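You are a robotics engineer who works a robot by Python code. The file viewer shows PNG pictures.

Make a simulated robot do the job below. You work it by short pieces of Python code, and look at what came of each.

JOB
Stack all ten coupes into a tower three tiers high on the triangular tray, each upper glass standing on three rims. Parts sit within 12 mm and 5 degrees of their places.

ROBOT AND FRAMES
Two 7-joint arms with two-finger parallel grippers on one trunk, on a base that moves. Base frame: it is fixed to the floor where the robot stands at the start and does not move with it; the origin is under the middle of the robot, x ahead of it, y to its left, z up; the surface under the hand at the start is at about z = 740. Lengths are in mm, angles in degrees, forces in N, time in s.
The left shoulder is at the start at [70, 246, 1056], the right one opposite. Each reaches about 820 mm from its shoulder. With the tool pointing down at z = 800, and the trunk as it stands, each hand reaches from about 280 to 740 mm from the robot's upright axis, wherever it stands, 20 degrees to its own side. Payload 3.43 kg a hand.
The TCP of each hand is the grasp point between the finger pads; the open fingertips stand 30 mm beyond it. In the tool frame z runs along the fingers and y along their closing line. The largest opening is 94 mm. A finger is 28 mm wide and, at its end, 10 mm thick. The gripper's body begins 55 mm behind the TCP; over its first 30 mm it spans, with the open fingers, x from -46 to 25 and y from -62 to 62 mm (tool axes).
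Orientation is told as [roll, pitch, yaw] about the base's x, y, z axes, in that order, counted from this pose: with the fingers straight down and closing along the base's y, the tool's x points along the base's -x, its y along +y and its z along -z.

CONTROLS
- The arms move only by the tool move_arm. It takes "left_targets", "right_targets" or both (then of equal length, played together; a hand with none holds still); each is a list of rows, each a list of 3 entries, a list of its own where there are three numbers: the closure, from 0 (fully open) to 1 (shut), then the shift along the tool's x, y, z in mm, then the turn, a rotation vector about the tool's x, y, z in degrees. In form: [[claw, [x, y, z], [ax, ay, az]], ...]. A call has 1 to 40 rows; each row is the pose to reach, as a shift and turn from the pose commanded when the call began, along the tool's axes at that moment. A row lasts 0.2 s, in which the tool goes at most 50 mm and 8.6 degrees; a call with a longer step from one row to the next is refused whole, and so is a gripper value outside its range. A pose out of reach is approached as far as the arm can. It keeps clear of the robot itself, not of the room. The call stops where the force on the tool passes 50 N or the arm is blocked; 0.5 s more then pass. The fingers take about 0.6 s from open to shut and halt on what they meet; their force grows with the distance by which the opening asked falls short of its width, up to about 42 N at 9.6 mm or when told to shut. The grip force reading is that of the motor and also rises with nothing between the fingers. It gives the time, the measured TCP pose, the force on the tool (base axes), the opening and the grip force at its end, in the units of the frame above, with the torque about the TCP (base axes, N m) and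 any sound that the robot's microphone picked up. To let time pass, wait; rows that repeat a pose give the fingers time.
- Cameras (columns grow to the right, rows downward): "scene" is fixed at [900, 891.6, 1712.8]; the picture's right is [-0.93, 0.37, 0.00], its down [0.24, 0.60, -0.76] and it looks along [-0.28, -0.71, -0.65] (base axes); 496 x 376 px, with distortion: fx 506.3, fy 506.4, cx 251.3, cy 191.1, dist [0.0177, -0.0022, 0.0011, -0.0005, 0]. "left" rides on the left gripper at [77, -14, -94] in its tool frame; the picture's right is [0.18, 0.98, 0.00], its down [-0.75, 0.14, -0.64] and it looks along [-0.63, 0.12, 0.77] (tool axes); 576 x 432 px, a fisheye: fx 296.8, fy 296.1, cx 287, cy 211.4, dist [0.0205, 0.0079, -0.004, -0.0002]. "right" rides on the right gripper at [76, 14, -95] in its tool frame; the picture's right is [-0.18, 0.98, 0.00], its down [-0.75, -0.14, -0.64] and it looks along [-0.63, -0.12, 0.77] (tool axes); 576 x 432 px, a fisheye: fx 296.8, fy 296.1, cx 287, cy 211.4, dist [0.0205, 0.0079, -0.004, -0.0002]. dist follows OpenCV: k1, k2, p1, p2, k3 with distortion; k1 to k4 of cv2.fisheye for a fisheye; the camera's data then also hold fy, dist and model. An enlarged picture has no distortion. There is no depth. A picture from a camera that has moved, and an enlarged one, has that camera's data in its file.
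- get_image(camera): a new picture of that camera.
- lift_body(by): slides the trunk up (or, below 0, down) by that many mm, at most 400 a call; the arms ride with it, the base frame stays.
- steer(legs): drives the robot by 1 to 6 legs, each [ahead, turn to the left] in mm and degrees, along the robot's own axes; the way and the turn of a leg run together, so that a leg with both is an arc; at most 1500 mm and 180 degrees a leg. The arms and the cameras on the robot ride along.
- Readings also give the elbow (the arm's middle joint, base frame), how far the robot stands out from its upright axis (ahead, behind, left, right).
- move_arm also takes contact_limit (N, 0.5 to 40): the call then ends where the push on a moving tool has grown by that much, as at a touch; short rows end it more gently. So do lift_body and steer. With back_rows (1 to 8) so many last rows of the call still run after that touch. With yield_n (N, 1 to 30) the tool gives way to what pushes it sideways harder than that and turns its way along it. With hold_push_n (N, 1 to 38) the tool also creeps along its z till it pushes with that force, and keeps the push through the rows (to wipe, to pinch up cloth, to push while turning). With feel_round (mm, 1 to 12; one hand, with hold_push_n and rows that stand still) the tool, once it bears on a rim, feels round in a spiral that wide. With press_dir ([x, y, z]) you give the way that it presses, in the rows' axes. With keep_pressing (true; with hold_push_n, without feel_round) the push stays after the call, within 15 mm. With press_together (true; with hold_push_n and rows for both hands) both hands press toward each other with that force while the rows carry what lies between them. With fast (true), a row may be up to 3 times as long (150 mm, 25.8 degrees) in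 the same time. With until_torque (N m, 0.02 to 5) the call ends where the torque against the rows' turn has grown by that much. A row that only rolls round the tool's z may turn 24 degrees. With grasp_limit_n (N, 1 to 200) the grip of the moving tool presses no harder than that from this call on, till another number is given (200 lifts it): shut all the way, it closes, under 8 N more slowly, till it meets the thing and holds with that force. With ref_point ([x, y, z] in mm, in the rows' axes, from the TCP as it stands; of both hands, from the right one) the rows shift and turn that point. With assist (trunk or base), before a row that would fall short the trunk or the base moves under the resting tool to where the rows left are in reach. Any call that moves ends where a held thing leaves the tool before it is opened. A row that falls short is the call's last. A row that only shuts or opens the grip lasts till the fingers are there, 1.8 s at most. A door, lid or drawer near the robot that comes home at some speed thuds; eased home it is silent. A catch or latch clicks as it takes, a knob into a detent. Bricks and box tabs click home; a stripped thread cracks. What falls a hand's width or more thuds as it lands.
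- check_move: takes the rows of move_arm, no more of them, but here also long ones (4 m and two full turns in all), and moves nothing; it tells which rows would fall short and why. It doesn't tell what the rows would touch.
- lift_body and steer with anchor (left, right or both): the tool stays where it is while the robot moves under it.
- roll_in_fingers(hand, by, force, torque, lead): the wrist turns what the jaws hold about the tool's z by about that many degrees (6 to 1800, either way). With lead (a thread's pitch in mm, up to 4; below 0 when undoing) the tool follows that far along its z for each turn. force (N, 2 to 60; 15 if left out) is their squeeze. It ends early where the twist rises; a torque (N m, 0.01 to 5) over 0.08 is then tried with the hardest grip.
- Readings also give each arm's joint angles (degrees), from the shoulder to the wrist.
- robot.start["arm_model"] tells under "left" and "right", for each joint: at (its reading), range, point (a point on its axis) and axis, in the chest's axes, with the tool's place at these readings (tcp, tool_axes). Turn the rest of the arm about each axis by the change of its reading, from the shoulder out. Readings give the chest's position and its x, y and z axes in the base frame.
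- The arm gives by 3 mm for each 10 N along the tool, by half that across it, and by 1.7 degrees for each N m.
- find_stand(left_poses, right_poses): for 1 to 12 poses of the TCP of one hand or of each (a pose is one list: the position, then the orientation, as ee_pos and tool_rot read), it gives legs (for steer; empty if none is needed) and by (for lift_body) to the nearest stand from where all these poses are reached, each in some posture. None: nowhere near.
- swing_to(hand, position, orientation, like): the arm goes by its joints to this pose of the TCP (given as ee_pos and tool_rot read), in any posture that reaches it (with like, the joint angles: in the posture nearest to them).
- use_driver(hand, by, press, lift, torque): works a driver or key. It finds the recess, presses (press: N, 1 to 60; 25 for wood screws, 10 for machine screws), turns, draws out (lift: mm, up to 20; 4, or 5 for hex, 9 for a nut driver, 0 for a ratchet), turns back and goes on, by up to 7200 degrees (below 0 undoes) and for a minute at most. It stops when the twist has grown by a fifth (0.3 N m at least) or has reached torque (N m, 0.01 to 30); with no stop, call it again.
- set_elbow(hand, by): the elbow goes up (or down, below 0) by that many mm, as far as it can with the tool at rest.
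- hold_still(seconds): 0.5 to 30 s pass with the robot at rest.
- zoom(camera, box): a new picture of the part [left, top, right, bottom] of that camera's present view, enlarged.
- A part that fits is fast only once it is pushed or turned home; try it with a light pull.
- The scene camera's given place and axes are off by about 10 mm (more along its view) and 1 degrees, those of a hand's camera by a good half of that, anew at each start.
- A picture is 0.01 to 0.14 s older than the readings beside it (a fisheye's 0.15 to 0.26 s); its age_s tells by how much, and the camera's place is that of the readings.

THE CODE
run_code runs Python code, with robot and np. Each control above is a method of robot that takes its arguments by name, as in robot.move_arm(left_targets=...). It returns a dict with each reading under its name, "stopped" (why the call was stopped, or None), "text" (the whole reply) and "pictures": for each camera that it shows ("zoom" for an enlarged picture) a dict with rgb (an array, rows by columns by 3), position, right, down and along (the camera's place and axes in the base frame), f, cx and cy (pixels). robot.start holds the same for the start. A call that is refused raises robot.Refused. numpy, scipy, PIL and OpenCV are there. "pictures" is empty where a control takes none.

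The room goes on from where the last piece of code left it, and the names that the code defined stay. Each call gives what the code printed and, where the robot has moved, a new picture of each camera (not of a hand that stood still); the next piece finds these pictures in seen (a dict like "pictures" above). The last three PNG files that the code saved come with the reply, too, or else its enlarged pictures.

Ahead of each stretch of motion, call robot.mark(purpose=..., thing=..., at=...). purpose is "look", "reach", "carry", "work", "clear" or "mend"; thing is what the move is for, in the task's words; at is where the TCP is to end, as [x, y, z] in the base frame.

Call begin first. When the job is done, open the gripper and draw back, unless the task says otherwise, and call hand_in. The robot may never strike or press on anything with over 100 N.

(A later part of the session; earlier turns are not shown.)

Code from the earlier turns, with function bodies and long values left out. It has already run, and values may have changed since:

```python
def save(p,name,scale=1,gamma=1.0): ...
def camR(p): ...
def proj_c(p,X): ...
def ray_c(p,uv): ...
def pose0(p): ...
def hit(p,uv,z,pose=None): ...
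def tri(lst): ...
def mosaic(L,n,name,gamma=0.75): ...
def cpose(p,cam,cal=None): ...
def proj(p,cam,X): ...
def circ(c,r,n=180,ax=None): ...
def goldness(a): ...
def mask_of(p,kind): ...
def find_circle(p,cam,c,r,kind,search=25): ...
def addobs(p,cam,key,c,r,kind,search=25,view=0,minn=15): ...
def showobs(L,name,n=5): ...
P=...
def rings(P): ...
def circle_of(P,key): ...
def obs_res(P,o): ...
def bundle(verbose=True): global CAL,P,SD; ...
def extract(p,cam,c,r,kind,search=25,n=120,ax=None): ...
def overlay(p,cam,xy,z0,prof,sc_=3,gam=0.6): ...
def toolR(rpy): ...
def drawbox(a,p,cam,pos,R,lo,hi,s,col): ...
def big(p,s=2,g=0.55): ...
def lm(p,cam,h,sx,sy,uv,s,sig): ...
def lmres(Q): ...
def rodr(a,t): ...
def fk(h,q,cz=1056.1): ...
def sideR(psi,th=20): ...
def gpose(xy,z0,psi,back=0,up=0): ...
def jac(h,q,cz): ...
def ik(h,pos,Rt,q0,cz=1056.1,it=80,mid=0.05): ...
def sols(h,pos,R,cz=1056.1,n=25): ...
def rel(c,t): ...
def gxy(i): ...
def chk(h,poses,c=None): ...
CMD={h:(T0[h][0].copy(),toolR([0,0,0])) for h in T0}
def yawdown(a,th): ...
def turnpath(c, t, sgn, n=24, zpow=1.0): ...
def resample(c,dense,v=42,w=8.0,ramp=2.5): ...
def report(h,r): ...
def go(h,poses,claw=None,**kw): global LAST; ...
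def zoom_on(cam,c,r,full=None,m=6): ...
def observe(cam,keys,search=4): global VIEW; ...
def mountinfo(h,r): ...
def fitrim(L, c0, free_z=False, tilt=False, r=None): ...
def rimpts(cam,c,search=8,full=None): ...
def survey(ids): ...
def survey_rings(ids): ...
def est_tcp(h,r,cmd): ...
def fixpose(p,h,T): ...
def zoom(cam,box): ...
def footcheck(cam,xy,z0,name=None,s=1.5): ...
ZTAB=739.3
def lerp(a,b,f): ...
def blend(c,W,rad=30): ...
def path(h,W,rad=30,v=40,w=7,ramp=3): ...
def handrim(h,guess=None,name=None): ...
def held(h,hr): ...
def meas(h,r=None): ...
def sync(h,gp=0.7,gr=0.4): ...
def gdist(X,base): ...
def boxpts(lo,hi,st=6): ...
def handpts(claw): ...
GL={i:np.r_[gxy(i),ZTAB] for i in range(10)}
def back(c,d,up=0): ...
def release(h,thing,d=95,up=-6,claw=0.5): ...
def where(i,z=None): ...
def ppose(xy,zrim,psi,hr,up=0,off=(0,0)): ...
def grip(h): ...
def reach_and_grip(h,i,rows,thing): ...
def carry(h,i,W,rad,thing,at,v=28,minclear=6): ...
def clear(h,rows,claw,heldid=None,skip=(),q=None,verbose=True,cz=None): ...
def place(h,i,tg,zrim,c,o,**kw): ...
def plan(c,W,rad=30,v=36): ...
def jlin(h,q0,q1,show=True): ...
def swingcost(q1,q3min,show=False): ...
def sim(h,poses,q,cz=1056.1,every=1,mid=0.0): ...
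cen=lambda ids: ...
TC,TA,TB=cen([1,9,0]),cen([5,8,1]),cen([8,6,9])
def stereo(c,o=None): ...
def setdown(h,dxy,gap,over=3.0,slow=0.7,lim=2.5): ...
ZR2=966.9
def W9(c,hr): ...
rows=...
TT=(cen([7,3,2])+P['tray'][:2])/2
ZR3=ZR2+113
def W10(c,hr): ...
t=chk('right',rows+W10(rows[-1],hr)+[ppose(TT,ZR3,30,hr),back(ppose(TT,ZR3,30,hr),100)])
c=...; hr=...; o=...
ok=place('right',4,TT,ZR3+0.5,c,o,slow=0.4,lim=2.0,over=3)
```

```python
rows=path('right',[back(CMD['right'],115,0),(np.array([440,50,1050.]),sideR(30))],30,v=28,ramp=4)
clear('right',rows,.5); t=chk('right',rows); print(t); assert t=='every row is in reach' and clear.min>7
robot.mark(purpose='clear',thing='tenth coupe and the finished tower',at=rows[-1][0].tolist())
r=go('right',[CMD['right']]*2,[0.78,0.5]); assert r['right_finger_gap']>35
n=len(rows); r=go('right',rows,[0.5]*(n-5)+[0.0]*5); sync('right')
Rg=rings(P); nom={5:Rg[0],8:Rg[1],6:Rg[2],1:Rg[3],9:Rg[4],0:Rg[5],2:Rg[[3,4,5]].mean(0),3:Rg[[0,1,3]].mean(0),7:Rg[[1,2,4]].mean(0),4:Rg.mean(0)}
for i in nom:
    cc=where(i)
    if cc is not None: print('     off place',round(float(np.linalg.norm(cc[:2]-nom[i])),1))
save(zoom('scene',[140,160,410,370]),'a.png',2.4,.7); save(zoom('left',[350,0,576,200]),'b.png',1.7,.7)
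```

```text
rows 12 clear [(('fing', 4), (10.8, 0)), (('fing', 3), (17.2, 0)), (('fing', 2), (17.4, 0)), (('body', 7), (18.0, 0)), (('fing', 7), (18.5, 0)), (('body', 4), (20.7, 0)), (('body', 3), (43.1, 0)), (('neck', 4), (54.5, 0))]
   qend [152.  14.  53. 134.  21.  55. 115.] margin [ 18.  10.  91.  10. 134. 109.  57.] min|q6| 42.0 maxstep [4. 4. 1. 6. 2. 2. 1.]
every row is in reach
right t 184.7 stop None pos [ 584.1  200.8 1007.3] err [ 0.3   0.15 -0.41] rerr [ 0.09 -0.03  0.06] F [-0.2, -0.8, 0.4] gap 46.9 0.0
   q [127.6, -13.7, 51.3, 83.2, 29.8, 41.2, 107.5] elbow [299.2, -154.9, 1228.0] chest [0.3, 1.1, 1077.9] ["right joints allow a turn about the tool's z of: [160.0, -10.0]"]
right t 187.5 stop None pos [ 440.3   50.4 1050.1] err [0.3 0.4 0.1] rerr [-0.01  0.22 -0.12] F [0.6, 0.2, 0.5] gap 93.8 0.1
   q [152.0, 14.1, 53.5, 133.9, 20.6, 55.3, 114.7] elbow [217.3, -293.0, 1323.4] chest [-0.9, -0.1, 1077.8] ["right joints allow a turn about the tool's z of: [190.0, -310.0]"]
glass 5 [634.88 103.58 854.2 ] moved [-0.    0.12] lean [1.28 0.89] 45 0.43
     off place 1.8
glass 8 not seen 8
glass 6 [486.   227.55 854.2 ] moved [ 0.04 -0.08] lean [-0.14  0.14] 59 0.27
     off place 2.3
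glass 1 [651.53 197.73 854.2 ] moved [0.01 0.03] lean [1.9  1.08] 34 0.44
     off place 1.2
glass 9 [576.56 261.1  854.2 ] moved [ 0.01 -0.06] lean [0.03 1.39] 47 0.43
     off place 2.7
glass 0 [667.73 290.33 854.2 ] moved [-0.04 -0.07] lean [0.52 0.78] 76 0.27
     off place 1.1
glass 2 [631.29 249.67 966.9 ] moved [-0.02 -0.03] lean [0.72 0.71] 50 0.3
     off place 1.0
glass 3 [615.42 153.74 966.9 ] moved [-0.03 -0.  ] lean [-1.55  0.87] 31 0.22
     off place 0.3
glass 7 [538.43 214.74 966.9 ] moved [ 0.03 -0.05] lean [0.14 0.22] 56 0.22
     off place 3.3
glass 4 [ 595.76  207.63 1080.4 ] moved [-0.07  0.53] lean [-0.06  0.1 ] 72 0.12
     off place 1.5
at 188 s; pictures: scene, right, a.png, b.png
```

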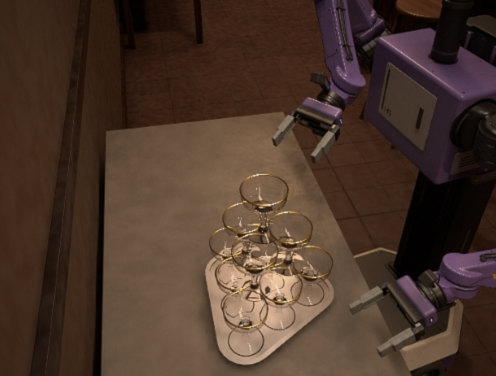

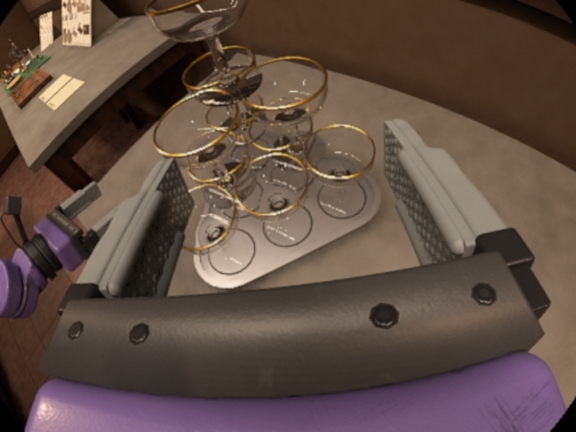

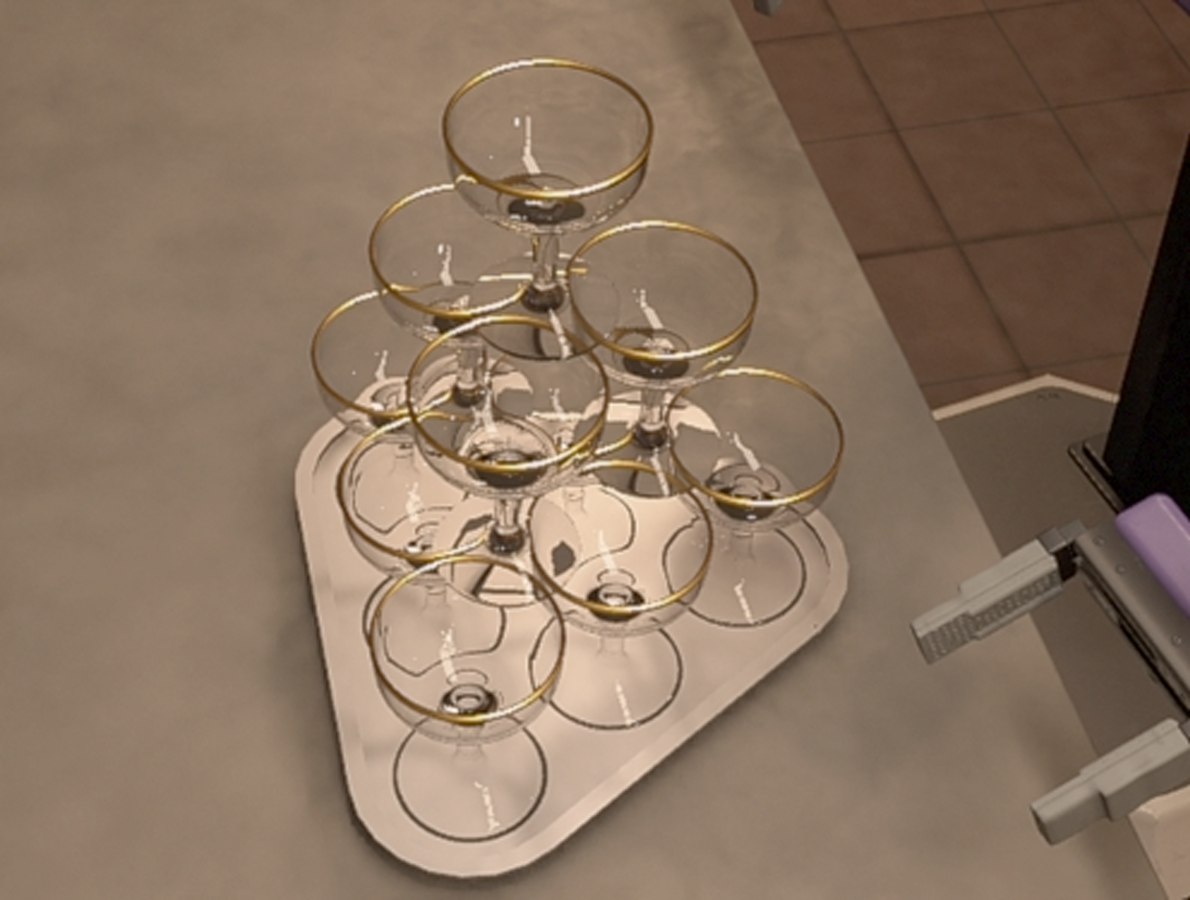

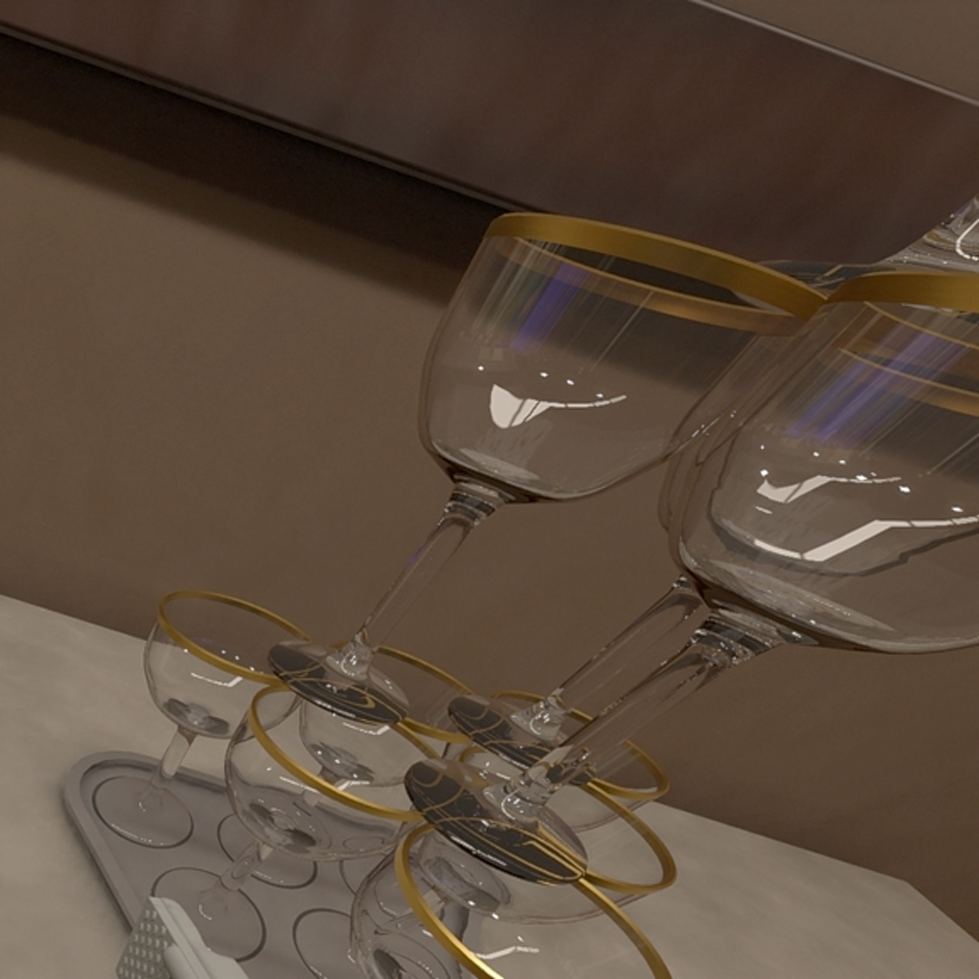

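```python
for i in (8,5,3,7):
    c=GL[i]+[0,0,111.2]; o=rimpts('right',c,5); s=fitrim([o],c,False,True); print(i,len(o[2]),s,'off place',np.linalg.norm(s[0][:2]-nom[i]).round(1))
where(4); save(zoom('right',[130,0,400,300]),'a.png',1.7,.7)
```

```text
8 74 (array([557.68, 163.75, 854.2 ]), array([-0.17, -0.62]), np.float64(0.25567396080486915)) off place 2.9
5 63 (array([633.6 , 102.46, 854.2 ]), array([ 0.48, -0.03]), np.float64(0.2672227922352345)) off place 1.0
3 69 (array([613.95, 152.62, 966.9 ]), array([0.06, 0.17]), np.float64(0.19803481283814986)) off place 2.0
7 61 (array([537.35, 213.61, 966.9 ]), array([-0.99,  0.18]), np.float64(0.35921526992372865)) off place 4.7
glass 4 [ 595.76  207.64 1080.4 ] moved [-0.07  0.54] lean [-0.03  0.1 ] 72 0.12
at 188 s; pictures: a.png
```

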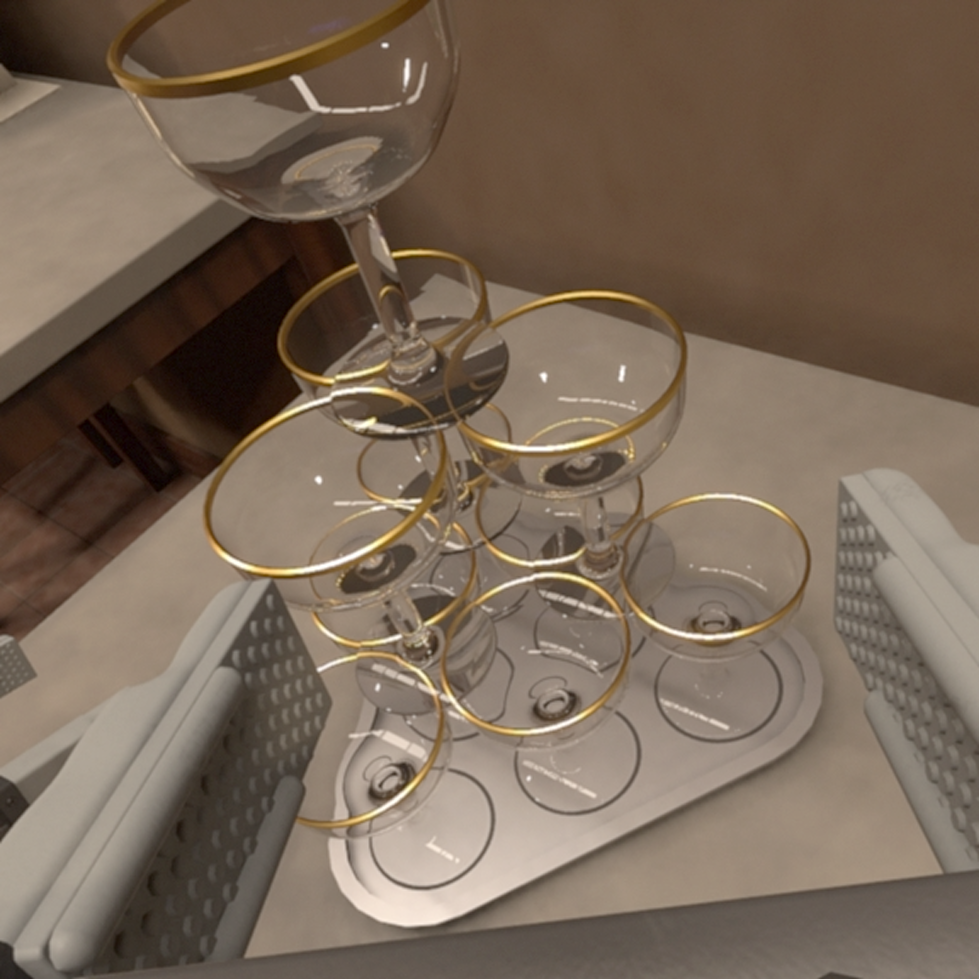

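Request:
hand_in()

```text
Handed in.
```

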